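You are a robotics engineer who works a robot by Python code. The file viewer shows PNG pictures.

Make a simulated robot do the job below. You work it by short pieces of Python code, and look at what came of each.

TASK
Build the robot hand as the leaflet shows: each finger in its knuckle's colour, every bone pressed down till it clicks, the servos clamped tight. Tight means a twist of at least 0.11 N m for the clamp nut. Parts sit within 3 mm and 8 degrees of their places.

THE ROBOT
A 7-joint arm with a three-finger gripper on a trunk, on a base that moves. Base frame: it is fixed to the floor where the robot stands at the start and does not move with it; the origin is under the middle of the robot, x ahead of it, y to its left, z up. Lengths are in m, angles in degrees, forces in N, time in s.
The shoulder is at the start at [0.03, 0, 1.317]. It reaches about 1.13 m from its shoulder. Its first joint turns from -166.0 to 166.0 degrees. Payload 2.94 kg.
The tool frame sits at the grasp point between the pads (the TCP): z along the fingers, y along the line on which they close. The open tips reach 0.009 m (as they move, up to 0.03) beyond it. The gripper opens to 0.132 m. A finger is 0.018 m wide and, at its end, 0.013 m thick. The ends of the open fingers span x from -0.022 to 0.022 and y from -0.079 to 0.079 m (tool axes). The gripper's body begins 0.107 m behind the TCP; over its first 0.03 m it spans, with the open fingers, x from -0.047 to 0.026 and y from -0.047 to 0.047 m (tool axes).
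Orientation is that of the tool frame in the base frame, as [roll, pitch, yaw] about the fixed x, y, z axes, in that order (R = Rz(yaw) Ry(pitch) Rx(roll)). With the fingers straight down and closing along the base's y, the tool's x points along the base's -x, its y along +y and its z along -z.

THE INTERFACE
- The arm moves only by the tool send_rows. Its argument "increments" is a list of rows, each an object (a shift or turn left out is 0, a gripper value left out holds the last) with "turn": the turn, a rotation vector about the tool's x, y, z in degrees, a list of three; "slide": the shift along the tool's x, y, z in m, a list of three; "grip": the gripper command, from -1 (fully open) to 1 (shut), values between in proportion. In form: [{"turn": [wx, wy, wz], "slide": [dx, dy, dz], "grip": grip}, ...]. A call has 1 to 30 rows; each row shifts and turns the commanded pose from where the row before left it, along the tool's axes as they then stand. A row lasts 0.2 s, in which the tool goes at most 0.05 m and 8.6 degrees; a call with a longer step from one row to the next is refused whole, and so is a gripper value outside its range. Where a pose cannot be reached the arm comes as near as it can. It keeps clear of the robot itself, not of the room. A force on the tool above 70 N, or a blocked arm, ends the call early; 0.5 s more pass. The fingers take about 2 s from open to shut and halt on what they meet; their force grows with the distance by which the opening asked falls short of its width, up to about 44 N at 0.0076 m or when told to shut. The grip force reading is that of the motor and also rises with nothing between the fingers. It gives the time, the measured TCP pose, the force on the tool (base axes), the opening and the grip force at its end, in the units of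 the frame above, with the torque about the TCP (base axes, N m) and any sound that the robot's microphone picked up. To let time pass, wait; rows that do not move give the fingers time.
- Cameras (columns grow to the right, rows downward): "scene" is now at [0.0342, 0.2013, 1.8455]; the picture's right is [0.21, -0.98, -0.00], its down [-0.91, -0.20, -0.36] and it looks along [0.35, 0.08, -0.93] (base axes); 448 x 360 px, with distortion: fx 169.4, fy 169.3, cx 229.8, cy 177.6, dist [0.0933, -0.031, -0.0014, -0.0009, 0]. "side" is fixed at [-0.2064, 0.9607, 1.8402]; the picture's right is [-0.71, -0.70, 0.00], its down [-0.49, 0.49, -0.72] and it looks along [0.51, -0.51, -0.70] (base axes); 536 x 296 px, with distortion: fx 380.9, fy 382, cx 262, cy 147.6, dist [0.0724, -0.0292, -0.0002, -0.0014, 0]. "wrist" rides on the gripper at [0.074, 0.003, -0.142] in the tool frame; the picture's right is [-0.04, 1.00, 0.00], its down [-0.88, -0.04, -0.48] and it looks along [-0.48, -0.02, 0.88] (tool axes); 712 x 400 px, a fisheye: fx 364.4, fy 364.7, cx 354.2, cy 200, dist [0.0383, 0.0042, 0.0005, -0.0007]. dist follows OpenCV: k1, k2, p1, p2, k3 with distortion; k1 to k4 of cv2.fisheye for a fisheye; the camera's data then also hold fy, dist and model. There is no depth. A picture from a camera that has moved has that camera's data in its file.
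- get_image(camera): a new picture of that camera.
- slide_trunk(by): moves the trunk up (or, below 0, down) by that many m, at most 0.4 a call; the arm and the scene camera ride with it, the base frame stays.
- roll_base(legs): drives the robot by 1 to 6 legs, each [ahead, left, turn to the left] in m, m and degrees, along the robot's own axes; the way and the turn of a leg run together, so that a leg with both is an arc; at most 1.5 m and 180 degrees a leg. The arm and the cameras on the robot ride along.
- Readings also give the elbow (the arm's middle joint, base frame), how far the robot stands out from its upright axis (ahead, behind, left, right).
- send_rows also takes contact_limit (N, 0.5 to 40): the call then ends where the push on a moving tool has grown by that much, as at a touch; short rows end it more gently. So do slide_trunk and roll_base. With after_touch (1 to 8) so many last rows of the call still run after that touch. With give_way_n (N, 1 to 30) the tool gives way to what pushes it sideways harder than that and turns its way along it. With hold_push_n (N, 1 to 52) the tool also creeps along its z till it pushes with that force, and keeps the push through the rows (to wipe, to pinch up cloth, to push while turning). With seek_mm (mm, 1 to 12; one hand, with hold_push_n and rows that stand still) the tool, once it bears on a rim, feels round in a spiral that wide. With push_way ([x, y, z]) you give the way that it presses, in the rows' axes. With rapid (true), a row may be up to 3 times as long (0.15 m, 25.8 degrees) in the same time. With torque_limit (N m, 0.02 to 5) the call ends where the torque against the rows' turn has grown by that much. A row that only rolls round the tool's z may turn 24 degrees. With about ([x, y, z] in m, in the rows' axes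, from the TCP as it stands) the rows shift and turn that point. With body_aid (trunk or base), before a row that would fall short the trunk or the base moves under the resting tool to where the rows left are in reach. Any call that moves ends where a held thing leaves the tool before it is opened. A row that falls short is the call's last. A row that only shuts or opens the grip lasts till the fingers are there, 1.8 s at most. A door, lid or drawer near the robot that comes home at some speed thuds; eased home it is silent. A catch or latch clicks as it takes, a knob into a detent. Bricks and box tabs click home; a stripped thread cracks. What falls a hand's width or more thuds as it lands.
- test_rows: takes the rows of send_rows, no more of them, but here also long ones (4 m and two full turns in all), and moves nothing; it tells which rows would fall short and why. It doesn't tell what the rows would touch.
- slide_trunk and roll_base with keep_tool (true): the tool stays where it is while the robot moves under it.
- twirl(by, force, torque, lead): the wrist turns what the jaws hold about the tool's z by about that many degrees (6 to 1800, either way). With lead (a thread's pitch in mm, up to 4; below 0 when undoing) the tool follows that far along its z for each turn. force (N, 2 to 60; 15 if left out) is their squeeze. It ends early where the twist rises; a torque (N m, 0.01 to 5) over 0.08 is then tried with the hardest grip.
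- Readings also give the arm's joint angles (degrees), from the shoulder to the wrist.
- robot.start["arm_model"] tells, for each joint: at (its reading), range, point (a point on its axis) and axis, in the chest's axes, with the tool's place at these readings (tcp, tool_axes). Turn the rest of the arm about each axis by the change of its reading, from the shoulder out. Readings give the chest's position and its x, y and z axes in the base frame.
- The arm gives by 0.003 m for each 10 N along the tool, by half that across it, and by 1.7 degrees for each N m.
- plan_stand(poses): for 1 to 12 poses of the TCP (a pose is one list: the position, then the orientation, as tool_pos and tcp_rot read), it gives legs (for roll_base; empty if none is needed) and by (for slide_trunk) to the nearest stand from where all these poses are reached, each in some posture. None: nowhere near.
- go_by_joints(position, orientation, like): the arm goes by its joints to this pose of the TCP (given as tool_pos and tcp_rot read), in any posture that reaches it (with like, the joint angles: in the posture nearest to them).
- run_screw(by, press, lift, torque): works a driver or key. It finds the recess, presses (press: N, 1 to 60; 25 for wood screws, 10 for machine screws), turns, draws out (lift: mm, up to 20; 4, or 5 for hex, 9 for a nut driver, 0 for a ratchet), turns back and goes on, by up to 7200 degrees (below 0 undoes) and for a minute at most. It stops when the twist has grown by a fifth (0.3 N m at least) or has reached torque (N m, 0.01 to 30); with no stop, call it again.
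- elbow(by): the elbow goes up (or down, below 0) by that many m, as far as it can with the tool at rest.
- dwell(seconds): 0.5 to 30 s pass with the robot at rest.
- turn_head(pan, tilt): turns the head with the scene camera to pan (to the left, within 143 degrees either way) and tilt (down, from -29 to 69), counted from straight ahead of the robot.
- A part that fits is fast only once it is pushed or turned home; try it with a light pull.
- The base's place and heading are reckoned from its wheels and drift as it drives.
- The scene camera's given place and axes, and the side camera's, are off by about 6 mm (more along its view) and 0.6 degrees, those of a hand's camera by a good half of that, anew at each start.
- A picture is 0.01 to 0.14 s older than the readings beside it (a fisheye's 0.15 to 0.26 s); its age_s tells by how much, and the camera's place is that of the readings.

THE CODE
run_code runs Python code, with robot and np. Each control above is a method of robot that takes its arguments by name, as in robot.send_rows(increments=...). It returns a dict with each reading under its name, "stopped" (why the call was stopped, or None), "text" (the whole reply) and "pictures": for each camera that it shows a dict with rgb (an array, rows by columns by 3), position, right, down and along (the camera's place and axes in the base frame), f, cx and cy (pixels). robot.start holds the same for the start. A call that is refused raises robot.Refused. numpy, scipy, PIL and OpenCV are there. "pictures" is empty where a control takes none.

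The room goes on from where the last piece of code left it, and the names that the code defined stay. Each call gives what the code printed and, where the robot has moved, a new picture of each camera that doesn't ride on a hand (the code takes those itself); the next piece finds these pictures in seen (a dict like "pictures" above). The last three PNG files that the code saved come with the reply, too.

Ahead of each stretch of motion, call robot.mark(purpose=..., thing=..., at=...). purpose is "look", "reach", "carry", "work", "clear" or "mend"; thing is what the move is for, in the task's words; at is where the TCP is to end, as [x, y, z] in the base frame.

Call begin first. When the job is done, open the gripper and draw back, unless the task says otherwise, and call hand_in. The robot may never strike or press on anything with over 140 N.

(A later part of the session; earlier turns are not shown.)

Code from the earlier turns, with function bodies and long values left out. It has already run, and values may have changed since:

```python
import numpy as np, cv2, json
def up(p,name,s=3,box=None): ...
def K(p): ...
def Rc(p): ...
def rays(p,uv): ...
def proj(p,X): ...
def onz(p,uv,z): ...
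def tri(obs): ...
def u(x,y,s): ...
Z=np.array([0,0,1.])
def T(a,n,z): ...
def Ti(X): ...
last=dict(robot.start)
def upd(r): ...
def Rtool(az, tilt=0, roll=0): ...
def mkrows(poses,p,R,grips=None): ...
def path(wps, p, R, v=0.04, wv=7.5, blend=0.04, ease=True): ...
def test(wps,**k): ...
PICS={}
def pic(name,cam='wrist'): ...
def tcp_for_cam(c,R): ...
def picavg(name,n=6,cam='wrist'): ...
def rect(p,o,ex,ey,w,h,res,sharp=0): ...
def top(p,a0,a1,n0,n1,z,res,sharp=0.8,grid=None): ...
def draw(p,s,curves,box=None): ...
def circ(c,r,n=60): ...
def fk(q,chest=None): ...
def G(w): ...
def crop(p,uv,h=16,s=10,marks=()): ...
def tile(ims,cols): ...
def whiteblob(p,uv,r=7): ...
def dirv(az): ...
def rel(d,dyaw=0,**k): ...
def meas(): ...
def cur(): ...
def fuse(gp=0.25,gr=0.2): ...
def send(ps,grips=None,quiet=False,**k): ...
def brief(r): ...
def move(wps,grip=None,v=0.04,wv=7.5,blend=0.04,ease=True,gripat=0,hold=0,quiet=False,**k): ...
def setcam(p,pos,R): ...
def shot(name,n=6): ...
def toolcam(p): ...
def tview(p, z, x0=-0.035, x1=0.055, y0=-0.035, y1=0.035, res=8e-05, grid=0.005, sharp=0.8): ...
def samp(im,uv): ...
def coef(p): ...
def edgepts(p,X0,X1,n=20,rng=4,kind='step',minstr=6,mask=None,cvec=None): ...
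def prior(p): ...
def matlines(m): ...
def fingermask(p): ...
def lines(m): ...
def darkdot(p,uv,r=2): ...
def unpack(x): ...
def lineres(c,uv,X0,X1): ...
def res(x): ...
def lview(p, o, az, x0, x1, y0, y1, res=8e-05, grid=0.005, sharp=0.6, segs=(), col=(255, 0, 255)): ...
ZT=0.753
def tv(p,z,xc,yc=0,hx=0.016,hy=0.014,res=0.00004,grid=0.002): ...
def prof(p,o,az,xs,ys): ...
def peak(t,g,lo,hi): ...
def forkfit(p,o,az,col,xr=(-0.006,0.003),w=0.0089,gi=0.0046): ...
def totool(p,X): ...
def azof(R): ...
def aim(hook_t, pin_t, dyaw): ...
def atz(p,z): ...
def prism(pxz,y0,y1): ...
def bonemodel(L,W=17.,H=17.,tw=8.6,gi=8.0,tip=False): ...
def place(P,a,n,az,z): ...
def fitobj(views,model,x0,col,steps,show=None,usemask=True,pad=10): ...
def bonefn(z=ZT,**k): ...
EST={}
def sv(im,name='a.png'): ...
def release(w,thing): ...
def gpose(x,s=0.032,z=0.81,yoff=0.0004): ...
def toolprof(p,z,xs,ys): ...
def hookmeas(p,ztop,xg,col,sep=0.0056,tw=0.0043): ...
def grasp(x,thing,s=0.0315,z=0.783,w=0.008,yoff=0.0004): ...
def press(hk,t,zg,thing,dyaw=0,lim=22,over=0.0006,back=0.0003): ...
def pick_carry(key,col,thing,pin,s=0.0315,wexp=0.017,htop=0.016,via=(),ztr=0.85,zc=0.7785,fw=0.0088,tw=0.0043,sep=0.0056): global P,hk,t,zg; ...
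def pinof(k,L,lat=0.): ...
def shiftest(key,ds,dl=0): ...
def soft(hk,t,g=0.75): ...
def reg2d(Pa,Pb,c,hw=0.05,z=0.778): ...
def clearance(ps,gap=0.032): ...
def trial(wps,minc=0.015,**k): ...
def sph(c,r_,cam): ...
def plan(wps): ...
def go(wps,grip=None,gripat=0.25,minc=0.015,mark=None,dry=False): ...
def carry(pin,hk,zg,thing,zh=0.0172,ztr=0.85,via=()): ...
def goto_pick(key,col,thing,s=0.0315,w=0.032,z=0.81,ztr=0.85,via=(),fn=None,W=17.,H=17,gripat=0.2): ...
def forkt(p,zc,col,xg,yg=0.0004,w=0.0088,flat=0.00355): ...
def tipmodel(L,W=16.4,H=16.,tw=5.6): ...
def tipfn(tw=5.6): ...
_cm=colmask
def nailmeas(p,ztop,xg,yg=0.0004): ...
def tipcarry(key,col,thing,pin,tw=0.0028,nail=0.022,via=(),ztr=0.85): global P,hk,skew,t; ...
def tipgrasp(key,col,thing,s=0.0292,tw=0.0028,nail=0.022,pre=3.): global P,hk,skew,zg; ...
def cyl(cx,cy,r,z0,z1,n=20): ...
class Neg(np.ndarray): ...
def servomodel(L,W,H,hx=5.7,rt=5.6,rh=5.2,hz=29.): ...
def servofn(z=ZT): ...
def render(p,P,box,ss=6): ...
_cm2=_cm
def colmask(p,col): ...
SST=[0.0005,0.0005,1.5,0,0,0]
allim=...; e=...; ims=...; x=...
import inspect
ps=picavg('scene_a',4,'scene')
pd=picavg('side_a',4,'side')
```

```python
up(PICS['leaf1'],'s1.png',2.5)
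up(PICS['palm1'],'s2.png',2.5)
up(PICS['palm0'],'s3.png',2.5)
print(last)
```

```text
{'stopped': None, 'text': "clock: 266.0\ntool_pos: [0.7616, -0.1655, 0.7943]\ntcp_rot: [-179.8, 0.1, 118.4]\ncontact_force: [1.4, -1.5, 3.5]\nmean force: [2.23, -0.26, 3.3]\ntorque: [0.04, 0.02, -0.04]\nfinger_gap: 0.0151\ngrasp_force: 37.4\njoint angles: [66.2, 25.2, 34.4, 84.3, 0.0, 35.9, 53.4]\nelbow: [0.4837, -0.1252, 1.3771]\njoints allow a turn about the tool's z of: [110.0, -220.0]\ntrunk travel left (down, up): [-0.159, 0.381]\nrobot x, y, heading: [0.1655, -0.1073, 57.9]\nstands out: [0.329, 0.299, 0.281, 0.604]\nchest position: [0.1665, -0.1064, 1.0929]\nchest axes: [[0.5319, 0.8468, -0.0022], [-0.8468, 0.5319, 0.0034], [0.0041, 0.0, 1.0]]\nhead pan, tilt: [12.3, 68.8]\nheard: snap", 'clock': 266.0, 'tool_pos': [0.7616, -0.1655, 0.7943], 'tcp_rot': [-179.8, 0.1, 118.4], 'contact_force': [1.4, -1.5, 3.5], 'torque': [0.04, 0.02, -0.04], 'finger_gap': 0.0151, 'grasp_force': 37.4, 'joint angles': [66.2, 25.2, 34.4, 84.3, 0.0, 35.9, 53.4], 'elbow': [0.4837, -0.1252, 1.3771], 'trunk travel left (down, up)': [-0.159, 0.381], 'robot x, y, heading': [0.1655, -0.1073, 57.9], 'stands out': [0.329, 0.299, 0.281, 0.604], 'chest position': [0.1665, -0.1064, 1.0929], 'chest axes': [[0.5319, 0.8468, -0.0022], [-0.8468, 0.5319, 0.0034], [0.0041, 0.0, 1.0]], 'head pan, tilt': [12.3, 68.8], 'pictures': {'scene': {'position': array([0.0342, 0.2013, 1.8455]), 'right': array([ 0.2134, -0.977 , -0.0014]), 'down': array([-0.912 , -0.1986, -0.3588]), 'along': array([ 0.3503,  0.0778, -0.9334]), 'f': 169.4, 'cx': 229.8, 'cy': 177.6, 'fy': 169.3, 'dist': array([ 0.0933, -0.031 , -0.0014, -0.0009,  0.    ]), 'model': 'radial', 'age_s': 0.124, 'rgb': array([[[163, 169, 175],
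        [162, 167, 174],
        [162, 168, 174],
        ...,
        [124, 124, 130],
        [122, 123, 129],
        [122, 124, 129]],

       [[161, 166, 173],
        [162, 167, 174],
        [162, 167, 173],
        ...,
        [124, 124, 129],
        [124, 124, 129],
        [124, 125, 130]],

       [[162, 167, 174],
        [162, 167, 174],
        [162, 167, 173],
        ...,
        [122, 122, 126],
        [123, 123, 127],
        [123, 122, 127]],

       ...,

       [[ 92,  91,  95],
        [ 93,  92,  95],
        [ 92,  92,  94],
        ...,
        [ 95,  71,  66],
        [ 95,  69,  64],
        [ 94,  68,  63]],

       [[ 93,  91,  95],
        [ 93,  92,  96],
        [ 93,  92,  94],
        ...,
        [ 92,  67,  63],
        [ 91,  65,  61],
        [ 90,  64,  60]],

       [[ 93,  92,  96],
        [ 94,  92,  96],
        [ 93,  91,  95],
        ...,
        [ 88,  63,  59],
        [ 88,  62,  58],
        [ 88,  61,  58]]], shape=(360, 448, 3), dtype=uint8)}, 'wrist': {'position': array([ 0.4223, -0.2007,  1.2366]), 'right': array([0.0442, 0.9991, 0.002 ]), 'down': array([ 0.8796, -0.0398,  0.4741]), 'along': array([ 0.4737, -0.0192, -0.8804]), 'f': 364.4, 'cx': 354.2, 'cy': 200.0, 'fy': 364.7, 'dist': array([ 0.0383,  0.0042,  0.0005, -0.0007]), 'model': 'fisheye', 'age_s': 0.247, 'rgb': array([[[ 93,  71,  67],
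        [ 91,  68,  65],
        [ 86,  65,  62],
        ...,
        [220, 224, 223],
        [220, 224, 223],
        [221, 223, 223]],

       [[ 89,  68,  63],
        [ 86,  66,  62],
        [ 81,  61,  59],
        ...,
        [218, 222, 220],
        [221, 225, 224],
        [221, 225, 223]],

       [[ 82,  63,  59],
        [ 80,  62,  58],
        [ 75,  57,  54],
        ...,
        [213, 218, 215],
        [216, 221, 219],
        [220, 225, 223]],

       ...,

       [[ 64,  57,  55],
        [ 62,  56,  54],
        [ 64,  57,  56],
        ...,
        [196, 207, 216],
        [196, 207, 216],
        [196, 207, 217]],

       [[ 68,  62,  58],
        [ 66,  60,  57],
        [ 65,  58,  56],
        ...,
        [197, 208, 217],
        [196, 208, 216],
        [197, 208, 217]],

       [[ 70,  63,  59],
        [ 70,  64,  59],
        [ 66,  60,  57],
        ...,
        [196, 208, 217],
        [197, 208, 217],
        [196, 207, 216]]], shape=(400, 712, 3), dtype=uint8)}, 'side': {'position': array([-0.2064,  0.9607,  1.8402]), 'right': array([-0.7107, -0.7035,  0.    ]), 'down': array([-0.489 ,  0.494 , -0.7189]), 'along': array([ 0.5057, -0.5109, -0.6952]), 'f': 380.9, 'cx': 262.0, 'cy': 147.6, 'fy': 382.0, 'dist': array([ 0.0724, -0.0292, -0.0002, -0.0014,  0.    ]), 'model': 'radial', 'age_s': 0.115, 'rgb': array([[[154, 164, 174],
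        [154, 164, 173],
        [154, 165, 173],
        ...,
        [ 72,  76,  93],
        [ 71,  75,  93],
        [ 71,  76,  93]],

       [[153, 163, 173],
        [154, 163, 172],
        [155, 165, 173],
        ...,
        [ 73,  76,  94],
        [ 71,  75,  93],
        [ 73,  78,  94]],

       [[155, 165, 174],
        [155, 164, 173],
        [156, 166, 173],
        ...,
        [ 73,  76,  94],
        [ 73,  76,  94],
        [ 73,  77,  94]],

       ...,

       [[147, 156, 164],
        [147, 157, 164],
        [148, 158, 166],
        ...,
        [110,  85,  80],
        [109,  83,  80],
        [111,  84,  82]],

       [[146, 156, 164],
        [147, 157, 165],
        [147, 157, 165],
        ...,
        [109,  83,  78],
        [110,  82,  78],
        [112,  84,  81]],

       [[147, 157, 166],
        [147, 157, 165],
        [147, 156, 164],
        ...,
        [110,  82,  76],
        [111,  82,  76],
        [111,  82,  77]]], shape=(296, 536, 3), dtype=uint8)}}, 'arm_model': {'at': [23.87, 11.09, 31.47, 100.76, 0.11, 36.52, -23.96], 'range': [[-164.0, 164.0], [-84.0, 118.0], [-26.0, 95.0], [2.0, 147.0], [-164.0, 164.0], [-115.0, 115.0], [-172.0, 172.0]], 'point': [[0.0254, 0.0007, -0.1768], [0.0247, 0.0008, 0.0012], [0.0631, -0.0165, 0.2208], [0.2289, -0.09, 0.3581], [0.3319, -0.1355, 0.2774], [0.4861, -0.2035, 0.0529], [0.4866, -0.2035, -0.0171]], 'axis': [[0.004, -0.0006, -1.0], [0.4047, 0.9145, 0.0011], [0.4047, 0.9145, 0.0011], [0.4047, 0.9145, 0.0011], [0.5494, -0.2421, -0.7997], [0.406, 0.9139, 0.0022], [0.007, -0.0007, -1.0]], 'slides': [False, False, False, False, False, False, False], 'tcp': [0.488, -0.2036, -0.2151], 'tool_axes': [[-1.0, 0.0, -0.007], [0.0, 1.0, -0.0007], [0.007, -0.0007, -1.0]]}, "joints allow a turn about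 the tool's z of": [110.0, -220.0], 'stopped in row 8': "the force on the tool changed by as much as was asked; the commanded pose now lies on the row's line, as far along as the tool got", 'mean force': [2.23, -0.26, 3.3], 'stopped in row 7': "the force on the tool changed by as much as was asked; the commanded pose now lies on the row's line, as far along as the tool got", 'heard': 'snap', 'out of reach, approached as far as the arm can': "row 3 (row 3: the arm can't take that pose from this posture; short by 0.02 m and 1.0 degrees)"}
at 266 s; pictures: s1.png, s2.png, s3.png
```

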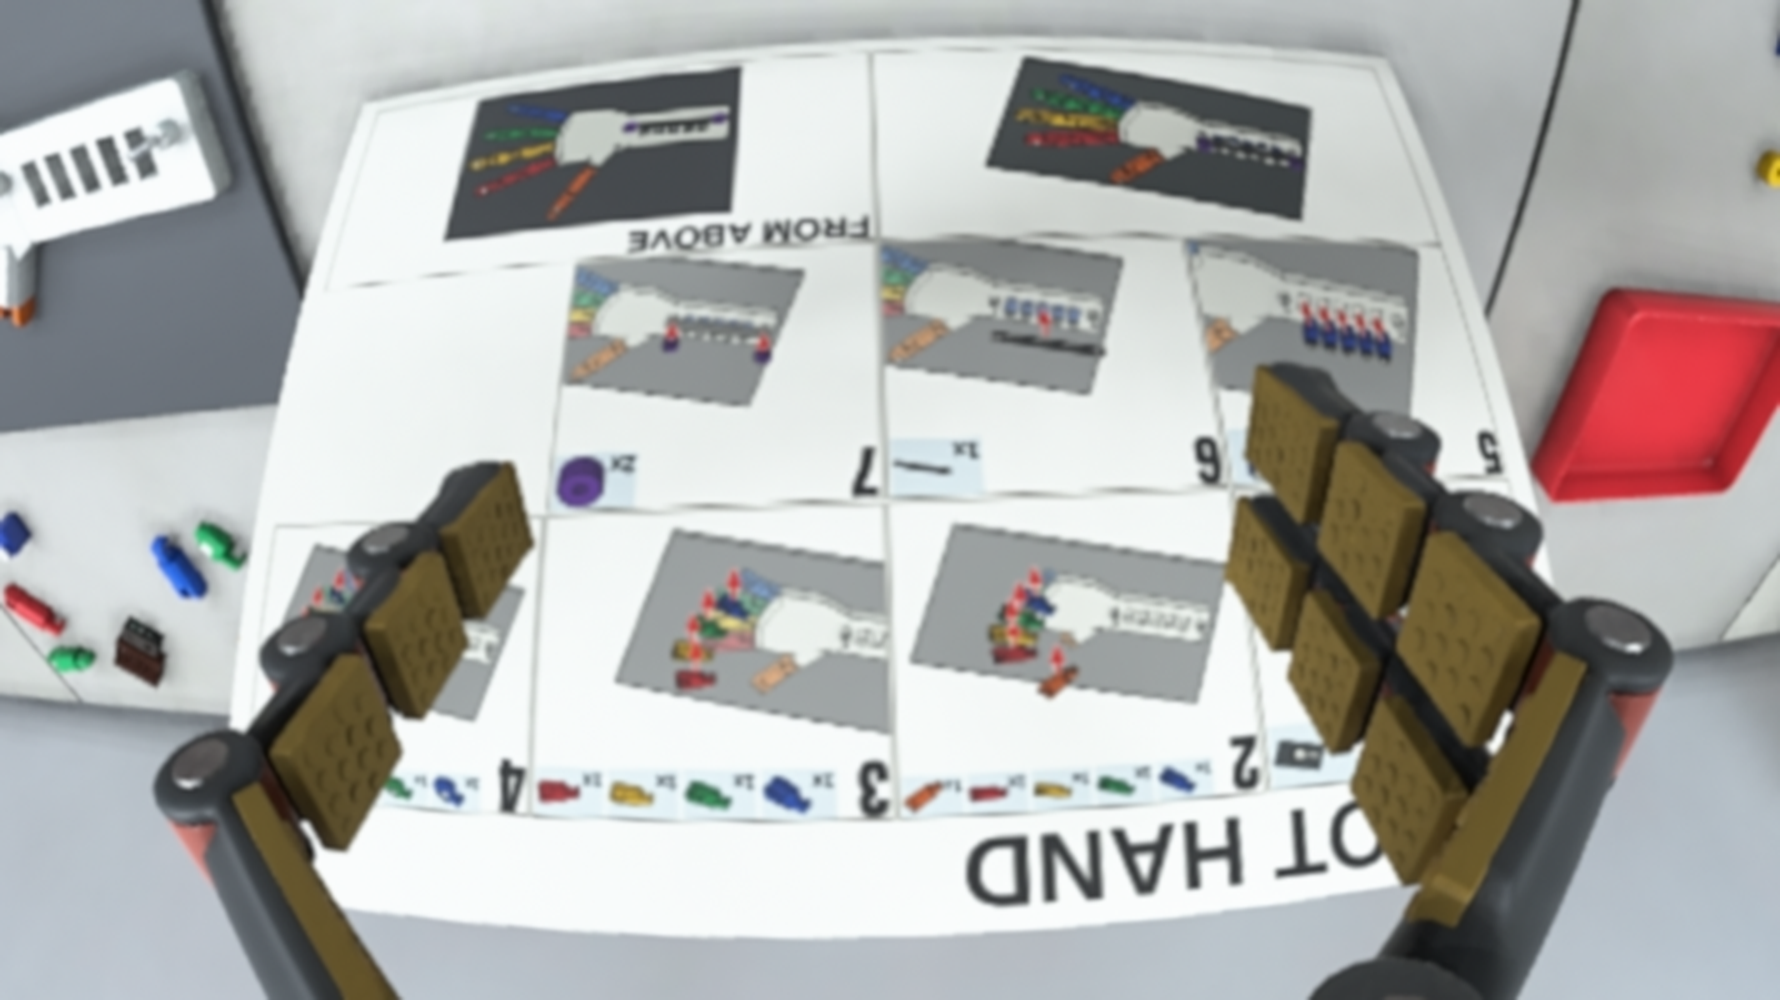

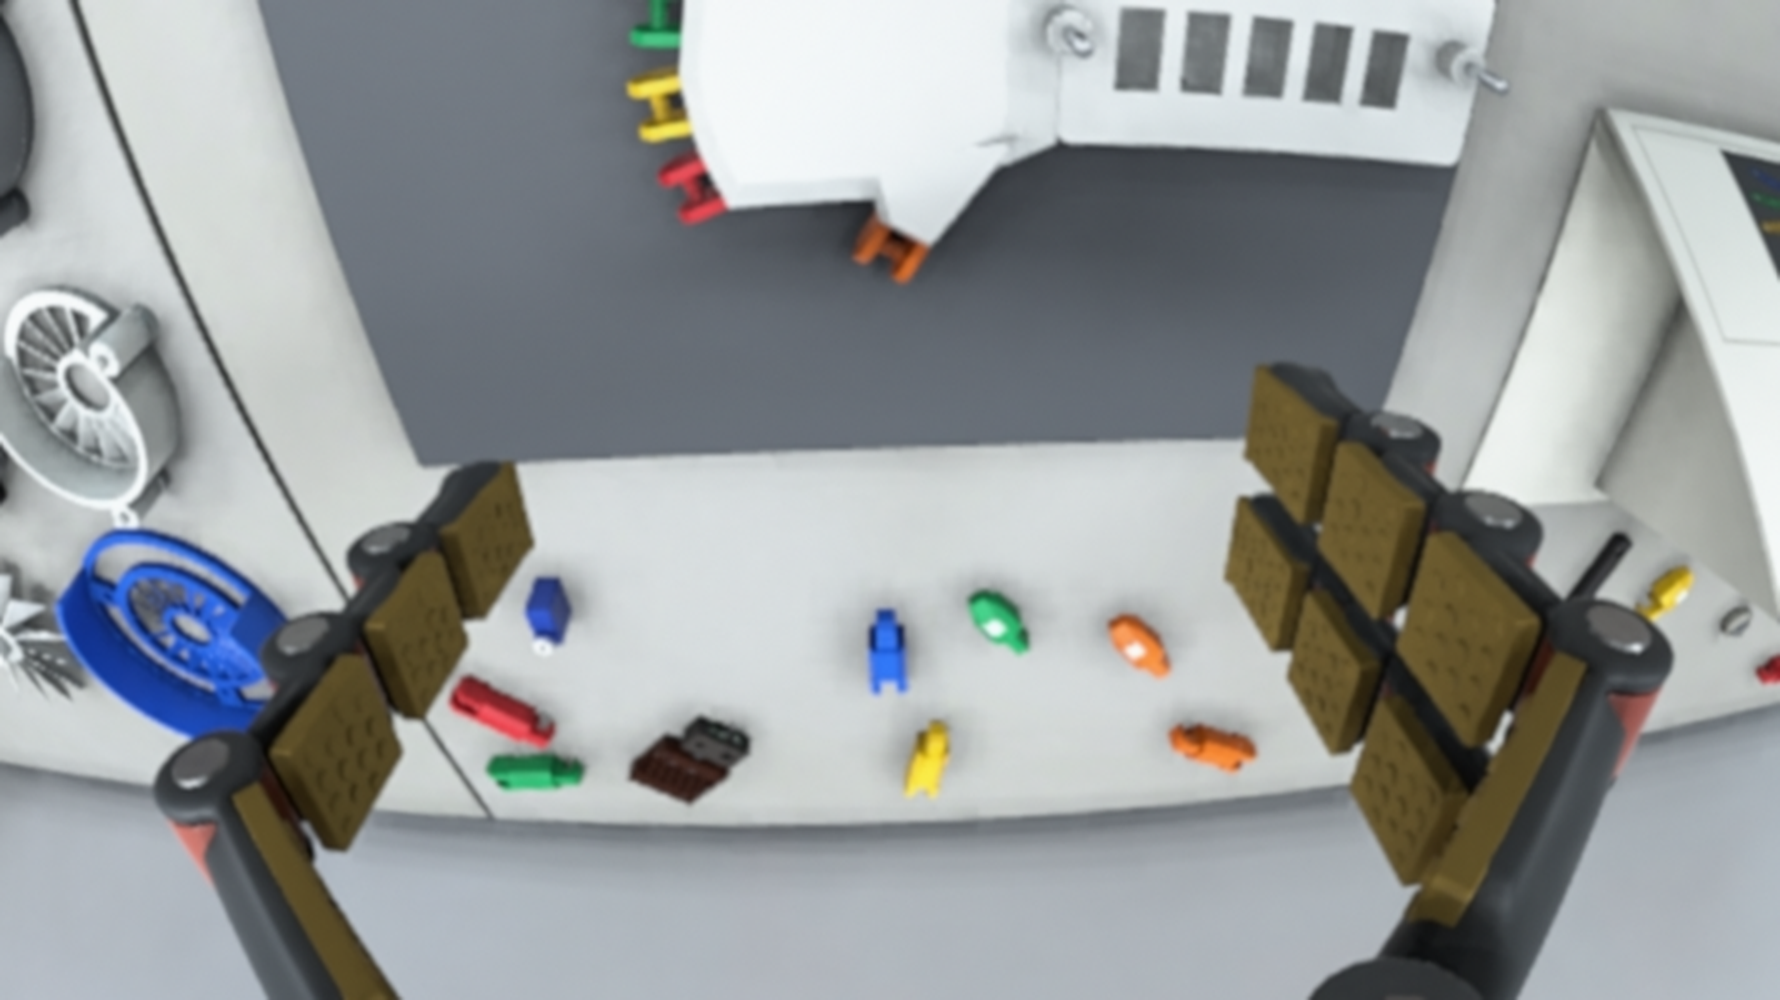

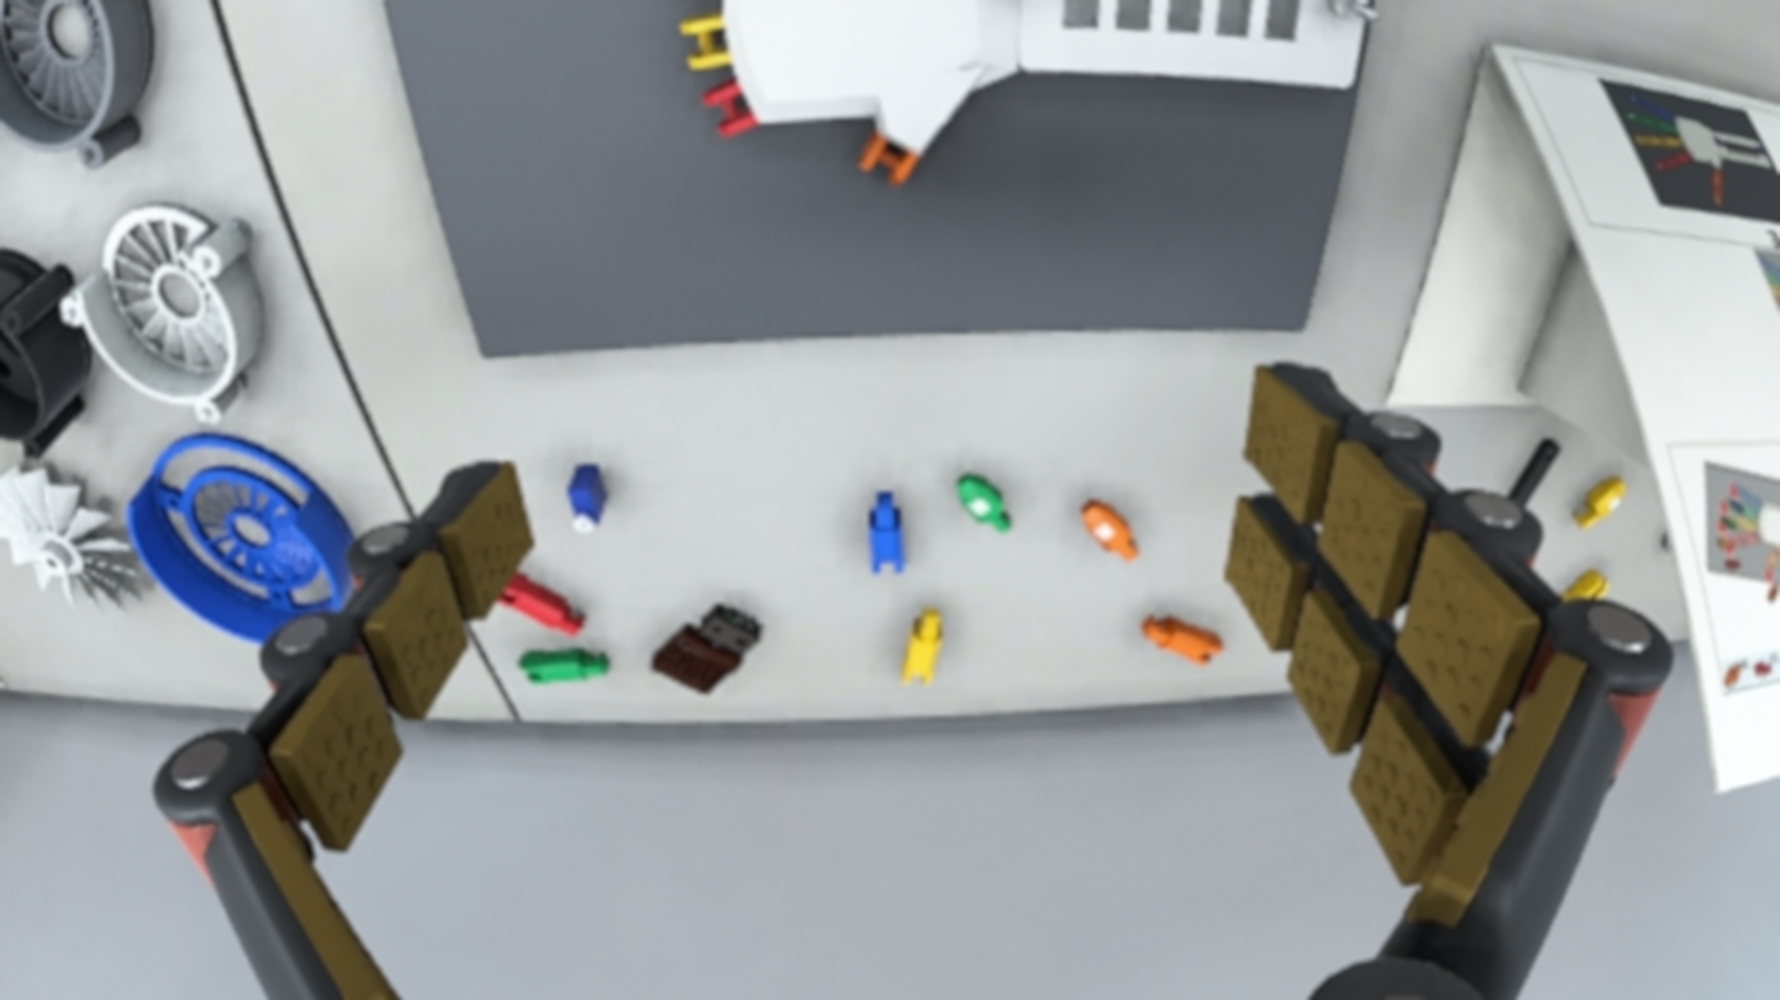

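```python
def spose(x,z,xo=-0.0085,flip=False,tilt=0):
    # pose that holds a servo (centre a,n, horn az) across its length; z = height of the TCP when upright
    az=x[2]+(90 if flip else -90);R=Rtool(az,tilt)
    tip=T(x[0],x[1],z-0.0266)
    return tip-R.apply([xo,0.0004,0.0266]),R
release(0.023,'blue tip')
p,R=cur()
x=EST['S1'].copy();x[2]=89
p1,R1=spose(x,0.816)
go([(atz(p,0.865),R),(atz(p1,0.865),R1),(p1,R1)],grip=G(0.036),gripat=0.3,mark=dict(purpose='reach',thing='servo',at=p1.tolist()))
P=shot('S1h');up(P,'s1.png',2.5)
xs,err,ims=fitobj([P],servofn(),[x[0],x[1],x[2],22.6,11.5,22],'servo',SST);print(xs,err);sv(ims[0],'s2.png')
```

```text
14  every row is in reach {'leaflet': (0.251, 'arm', [0.72, 0.64, 0.82]), 'wall': (0.185, 'finger', [0.72, 0.64, 0.83]), 'reach': 0.795}
t 270.6 anz [0.7198 0.6369 0.8154] cmd [0.7208 0.6367 0.8158] rot [179.9, -0.2, 141.7] F [-0.2  1.  -0.3] Tq [-0.01  0.01  0.  ] gap 0.0361 gf 0.1 q [46.8, 55.3, 16.2, 47.7, 0.3, 60.5, 49.3]
  >> mean force: [0.15, -0.2, -0.25]
[ 0.7308  0.6344 89.7578 22.6    11.5    22.    ] 0.051855875928558316
at 271 s; pictures: scene, side, s1.png, s2.png
```

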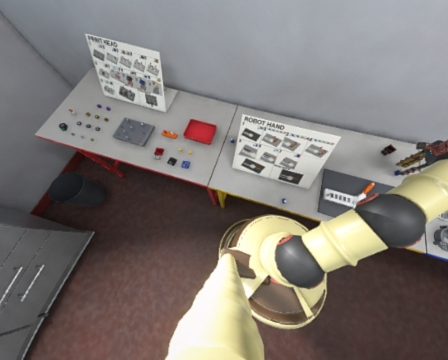

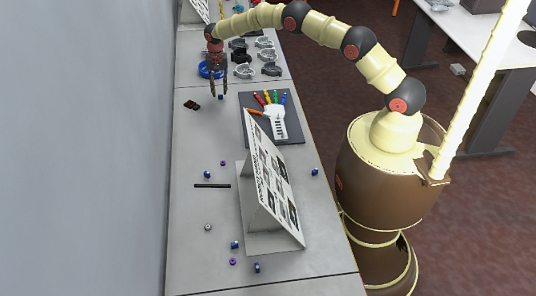

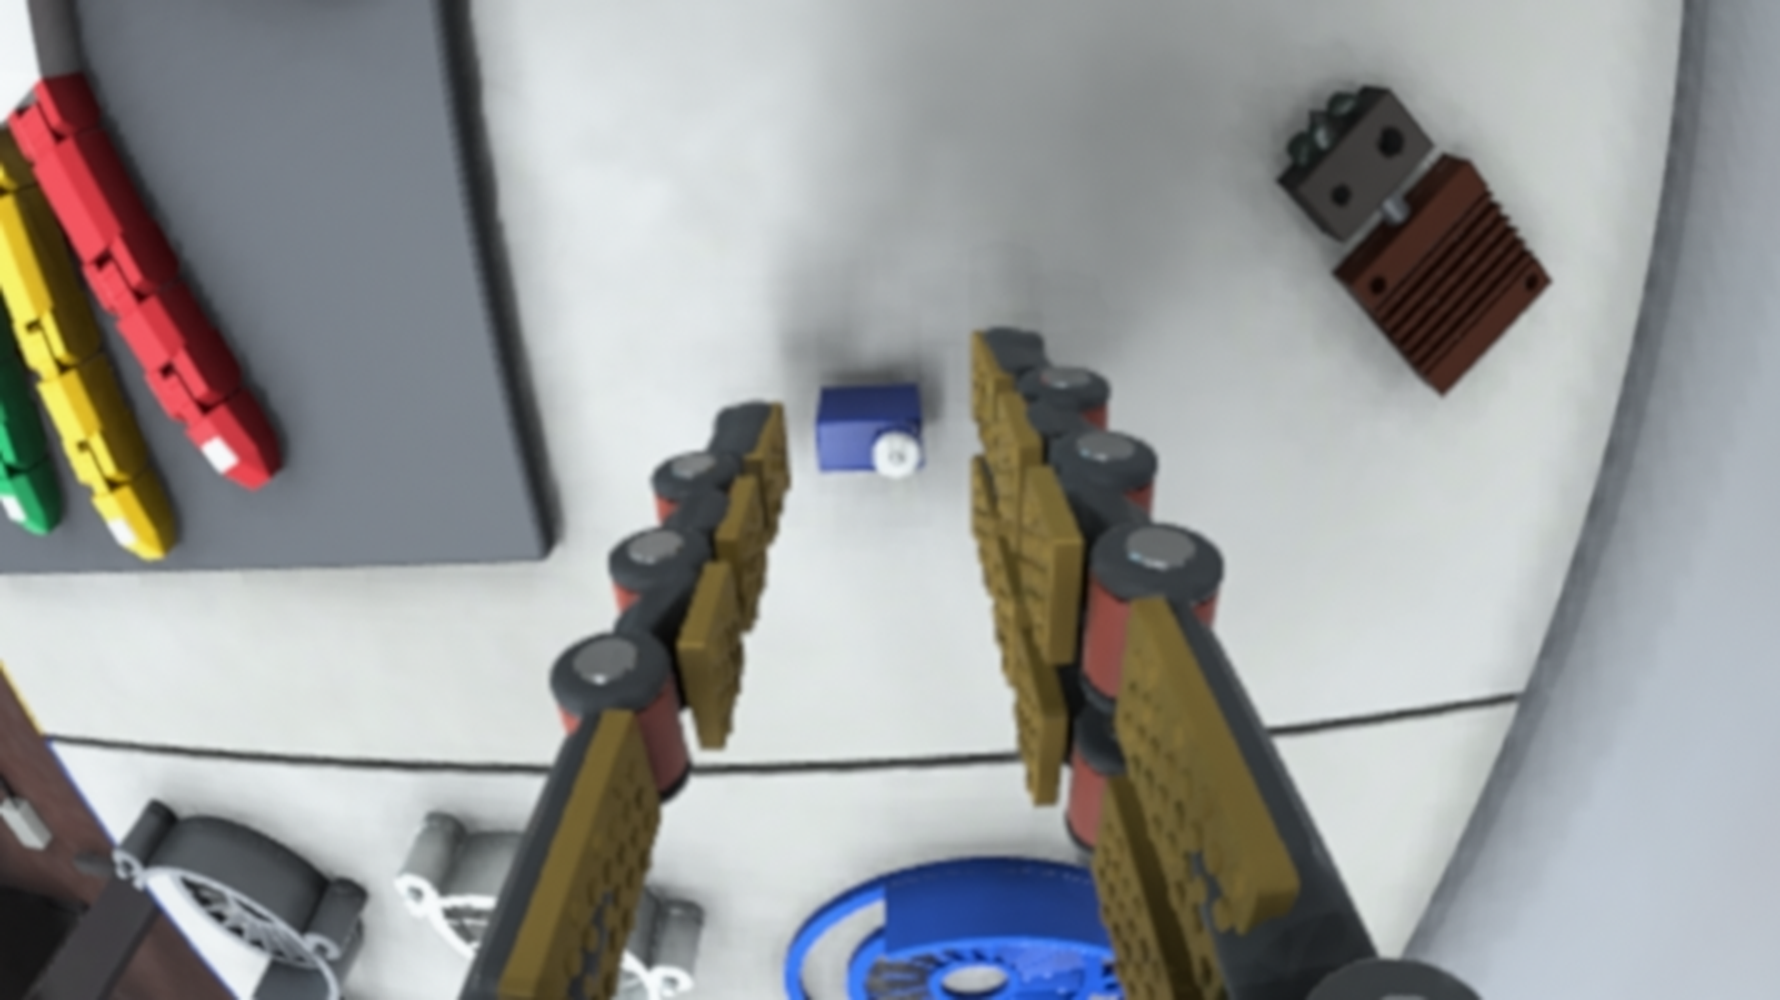

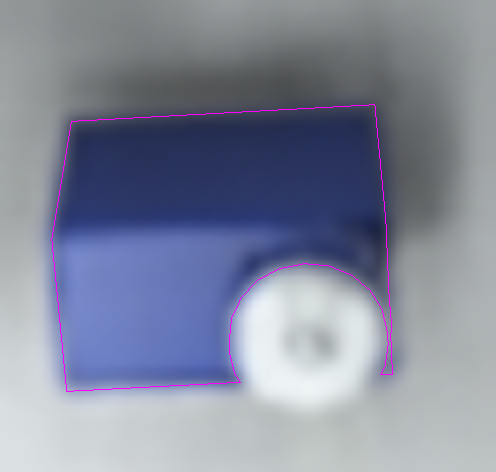

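```python
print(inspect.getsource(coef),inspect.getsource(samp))
def edges(P,segs,rng=0.0016,ch=None,n=9):
    # for each 3D segment (X0,X1,normal dir,sign): subpixel offsets of the strongest edge along the normal
    C=coef(P);out=[]
    t=np.arange(-rng,rng+1e-9,0.00005)
    for X0,X1,nrm,sg in segs:
        o=[]
        for s in np.linspace(0,1,n):
            X=X0+(X1-X0)*s+t[:,None]*nrm
            v=samp(C,proj(P,X)[None])[0]
            v=v.mean(-1) if ch is None else v@np.array(ch,float)
            g=np.gradient(v);g=np.abs(g) if sg==0 else sg*g
            o.append(peak(t,g,-rng,rng))
        out.append(np.array(o))
    return out
def sedge(P,x,z=ZT,L=22.6,W=11.5,H=22):
    c=T(x[0],x[1],z);u=dirv(x[2])*1e-3;v=dirv(x[2]+90)*1e-3
    if (P['position']-c)@v<0: v=-v
    U=u*1e3;V=v*1e3;h=Z*H*1e-3
    segs=[(c+v*W/2-u*9,c+v*W/2+u*9,V,1),(c+h+v*W/2-u*9,c+h+v*W/2-u*1,V,-1),(c+h-v*W/2-u*9,c+h-v*W/2-u*2,V,-1),
          (c+h-u*L/2-v*4,c+h-u*L/2+v*4,U,-1),(c+h*.2-u*L/2+v*W/2,c+h*.8-u*L/2+v*W/2,U,-1),(c+h*.2+u*L/2+v*W/2,c+h*.8+u*L/2+v*W/2,U,1)]
    return edges(P,segs)
for o in sedge(P,xs): print((o*1e3).round(2))
print(Ti(P['position']))
a0=xs[0];n0=xs[1]
sv(tile([lview(P,T(a0,n0,z),xs[2],-0.018,0.018,-0.018,0.018,0.00006,0.002) for z in (ZT,ZT+0.022,ZT+0.029)],3),'s1.png')
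```

```text
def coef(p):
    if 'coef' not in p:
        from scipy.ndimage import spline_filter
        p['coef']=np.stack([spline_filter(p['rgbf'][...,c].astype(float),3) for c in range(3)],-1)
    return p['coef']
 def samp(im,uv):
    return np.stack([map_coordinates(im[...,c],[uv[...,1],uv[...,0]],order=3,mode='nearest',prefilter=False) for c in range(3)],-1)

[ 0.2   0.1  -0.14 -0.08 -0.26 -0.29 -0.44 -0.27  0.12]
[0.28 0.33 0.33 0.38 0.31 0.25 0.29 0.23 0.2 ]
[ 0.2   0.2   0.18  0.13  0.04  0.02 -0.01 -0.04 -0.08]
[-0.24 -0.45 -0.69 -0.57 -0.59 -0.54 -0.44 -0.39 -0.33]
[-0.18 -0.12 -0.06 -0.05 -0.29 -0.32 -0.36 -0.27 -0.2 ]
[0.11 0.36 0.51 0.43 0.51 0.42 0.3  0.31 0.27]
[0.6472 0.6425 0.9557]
at 271 s; pictures: s1.png
```

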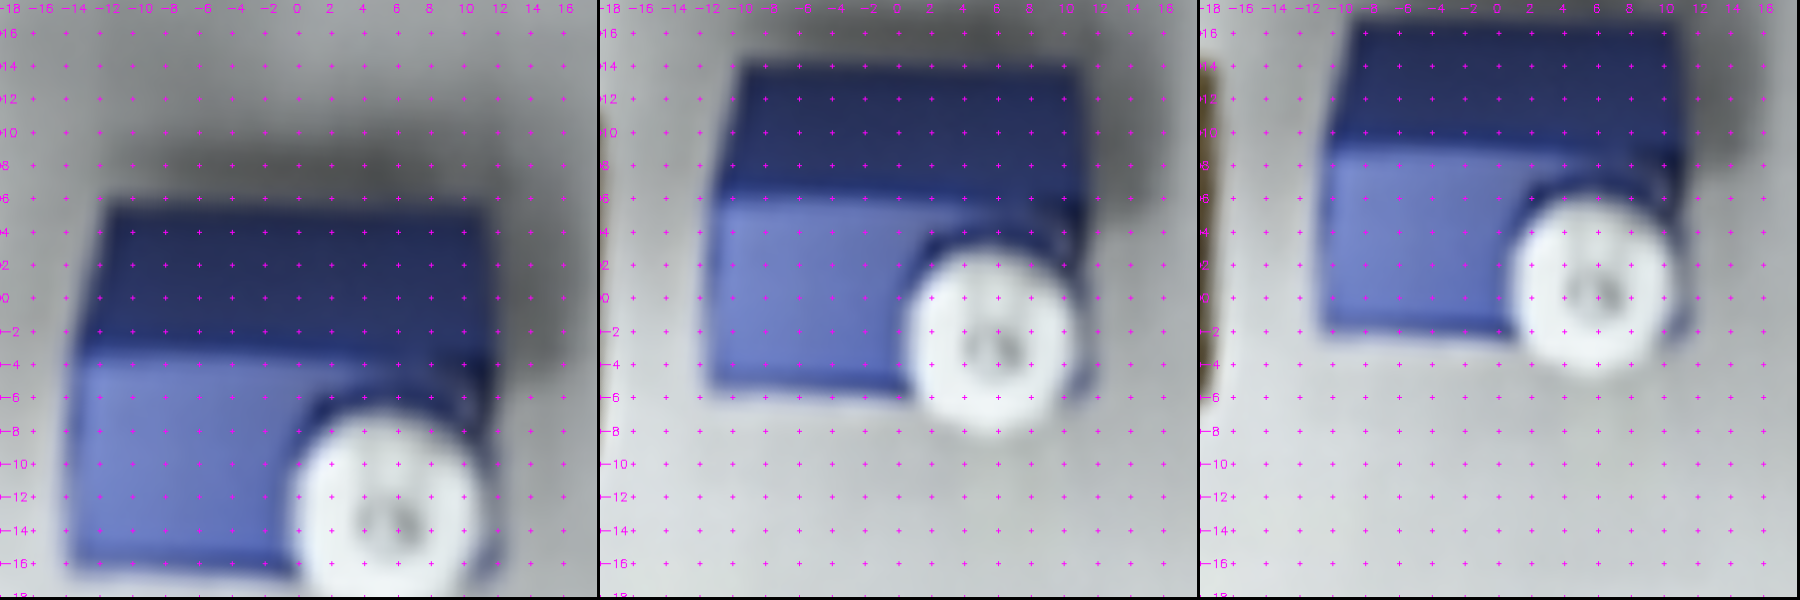

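```python
Q=toolcam(PICS['leaf1'])
uv=np.array([(1258,366),(1245,455),(1238,497),(1227,570),(513,463),(533,545)])/2.5-0.3
for z in(0.006,0.009,0.012):
    d=rays(Q,uv);t=(z-Q['position'][2])/d[:,2];print((1e3*(Q['position']+d*t[:,None])).round(1).tolist())
sv(tile([crop(PICS['leaf1'],(503,187),50,8),crop(PICS['leaf1'],(200,210),50,8)],2),'s1.png')
sv(tview(PICS['S1h'],0.0266,-0.03,0.03,-0.035,0.035,0.00005,0.005),'s2.png')
up(PICS['blueTg'],'s3.png',4,(220,80,520,330))
```

```text
[[19.3, 68.9, 6.0], [1.7, 68.7, 6.0], [-7.2, 68.5, 6.0], [-23.7, 68.8, 6.0], [6.0, -67.7, 6.0], [-11.9, -67.8, 6.0]]
[[18.1, 70.2, 9.0], [0.2, 70.0, 9.0], [-8.9, 69.9, 9.0], [-25.7, 70.1, 9.0], [4.6, -69.2, 9.0], [-13.6, -69.3, 9.0]]
[[17.0, 71.5, 12.0], [-1.3, 71.3, 12.0], [-10.5, 71.2, 12.0], [-27.7, 71.4, 12.0], [3.2, -70.7, 12.0], [-15.4, -70.8, 12.0]]
at 271 s; pictures: s1.png, s2.png, s3.png
```

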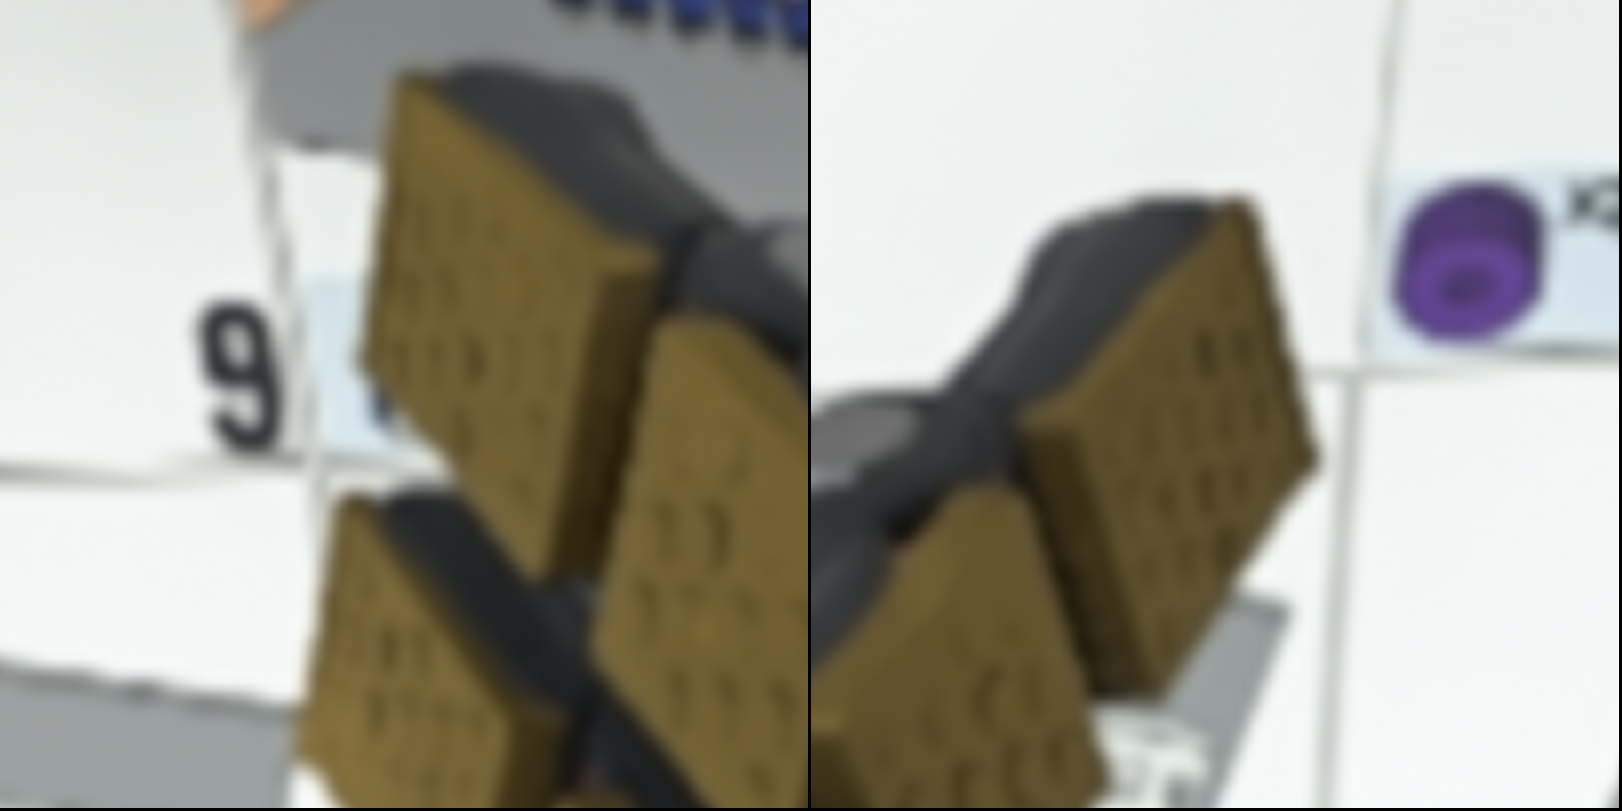

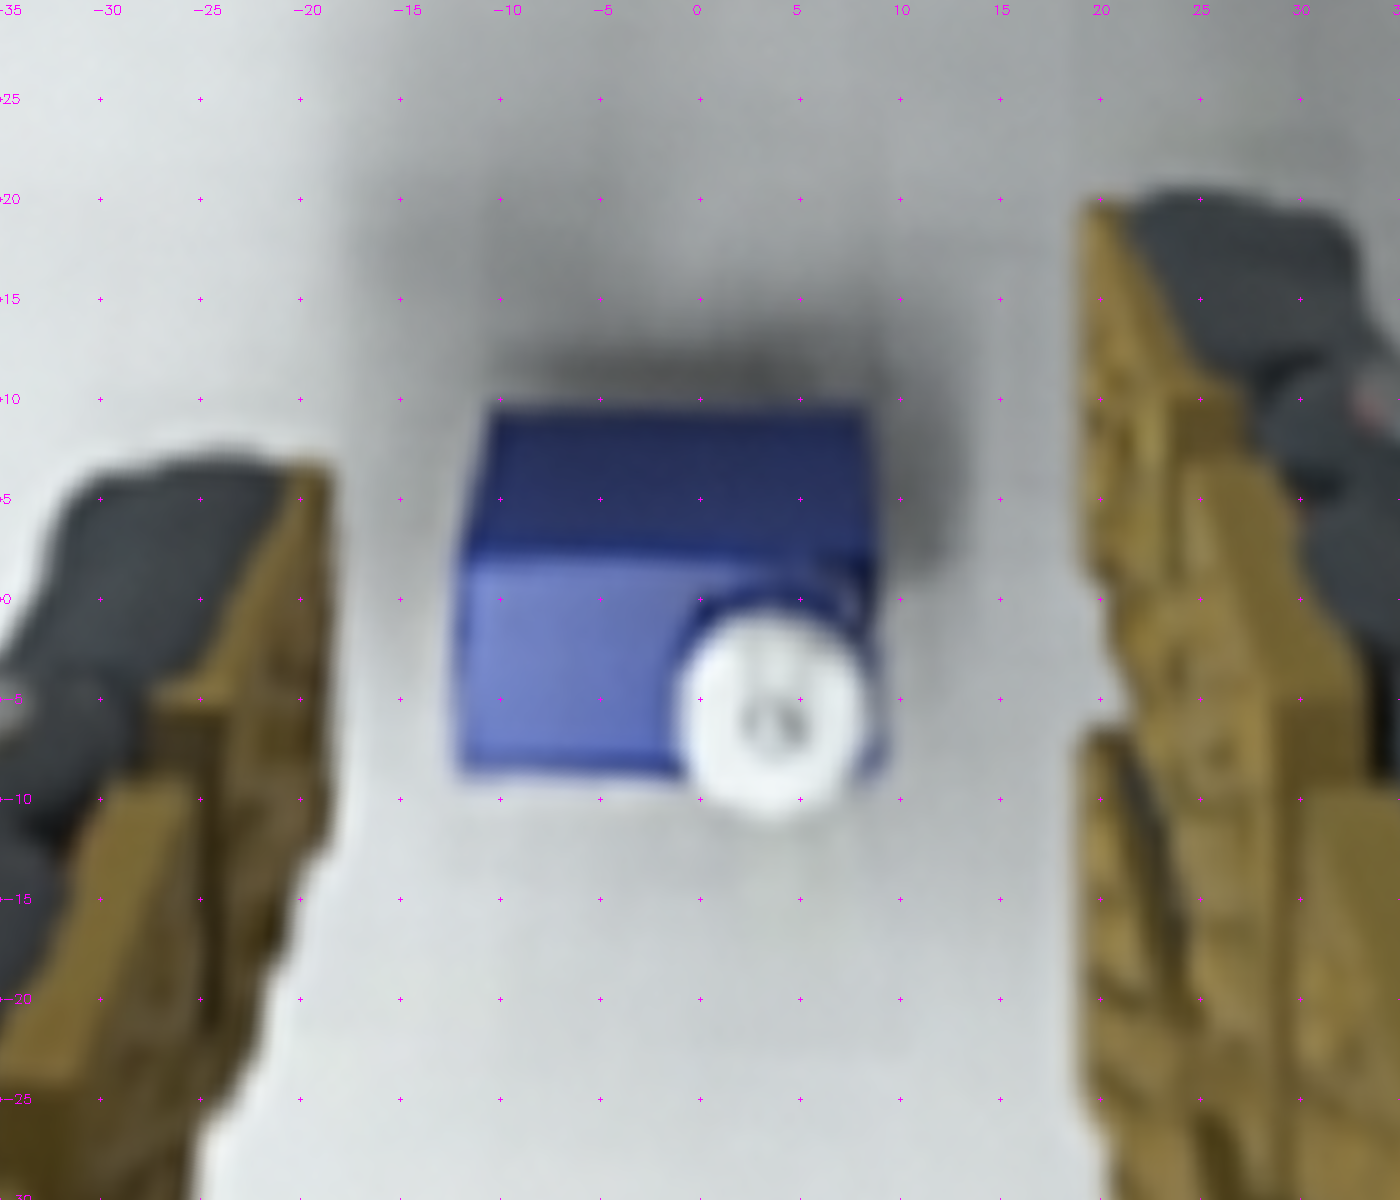

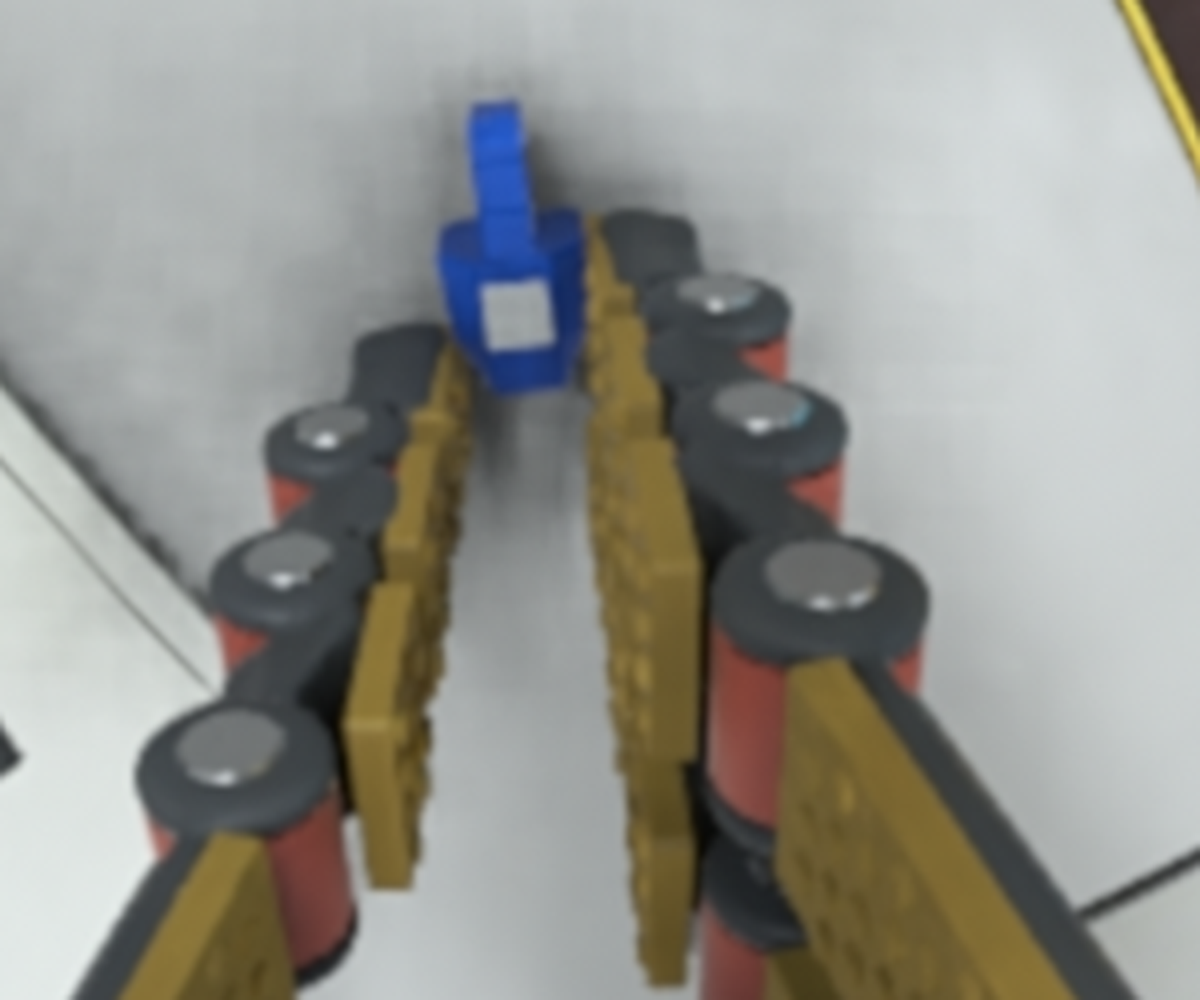

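```python
XO=-0.011
def sgrasp(x,thing='servo',z=0.7946,xo=XO,flip=False,tilt=0,w=0.0185):
    p1,R1=spose(x,z,xo,flip,tilt);p,R=cur()
    robot.mark(purpose='reach',thing=thing,at=p1.tolist())
    ps=[(atz(p1,p[2]-0.004),R1)]+path([(p1,R1)],atz(p1,p[2]-0.004),R1,v=0.012);n=len(ps)
    return send(ps+[ps[-1]]*3,[None]*(n+1)+[G(w),None])
x=np.array([xs[0],xs[1],88.6]);EST['S1'][:3]=x
sgrasp(x)
P=shot('S1g');up(P,'s1.png',4,(220,80,520,330))
p,R=cur()
sv(tile([tview(P,z,-0.03,0.015,-0.022,0.022,0.00006,0.002) for z in (p[2]-ZT,p[2]-ZT-0.0215)],2),'s2.png')
```

```text
t 273.5 anz [0.7208 0.634  0.7944] cmd [0.7201 0.6342 0.7945] rot [-180.0, -0.1, 141.7] F [-0.4 -0.2  0.1] Tq [ 0.   -0.02  0.  ] gap 0.0229 gf 21.0 q [46.9, 56.2, 16.9, 47.8, 0.1, 58.7, 49.4]
  >> mean force: [0.06, 0.01, 0.46]
at 273 s; pictures: scene, side, s1.png, s2.png
```

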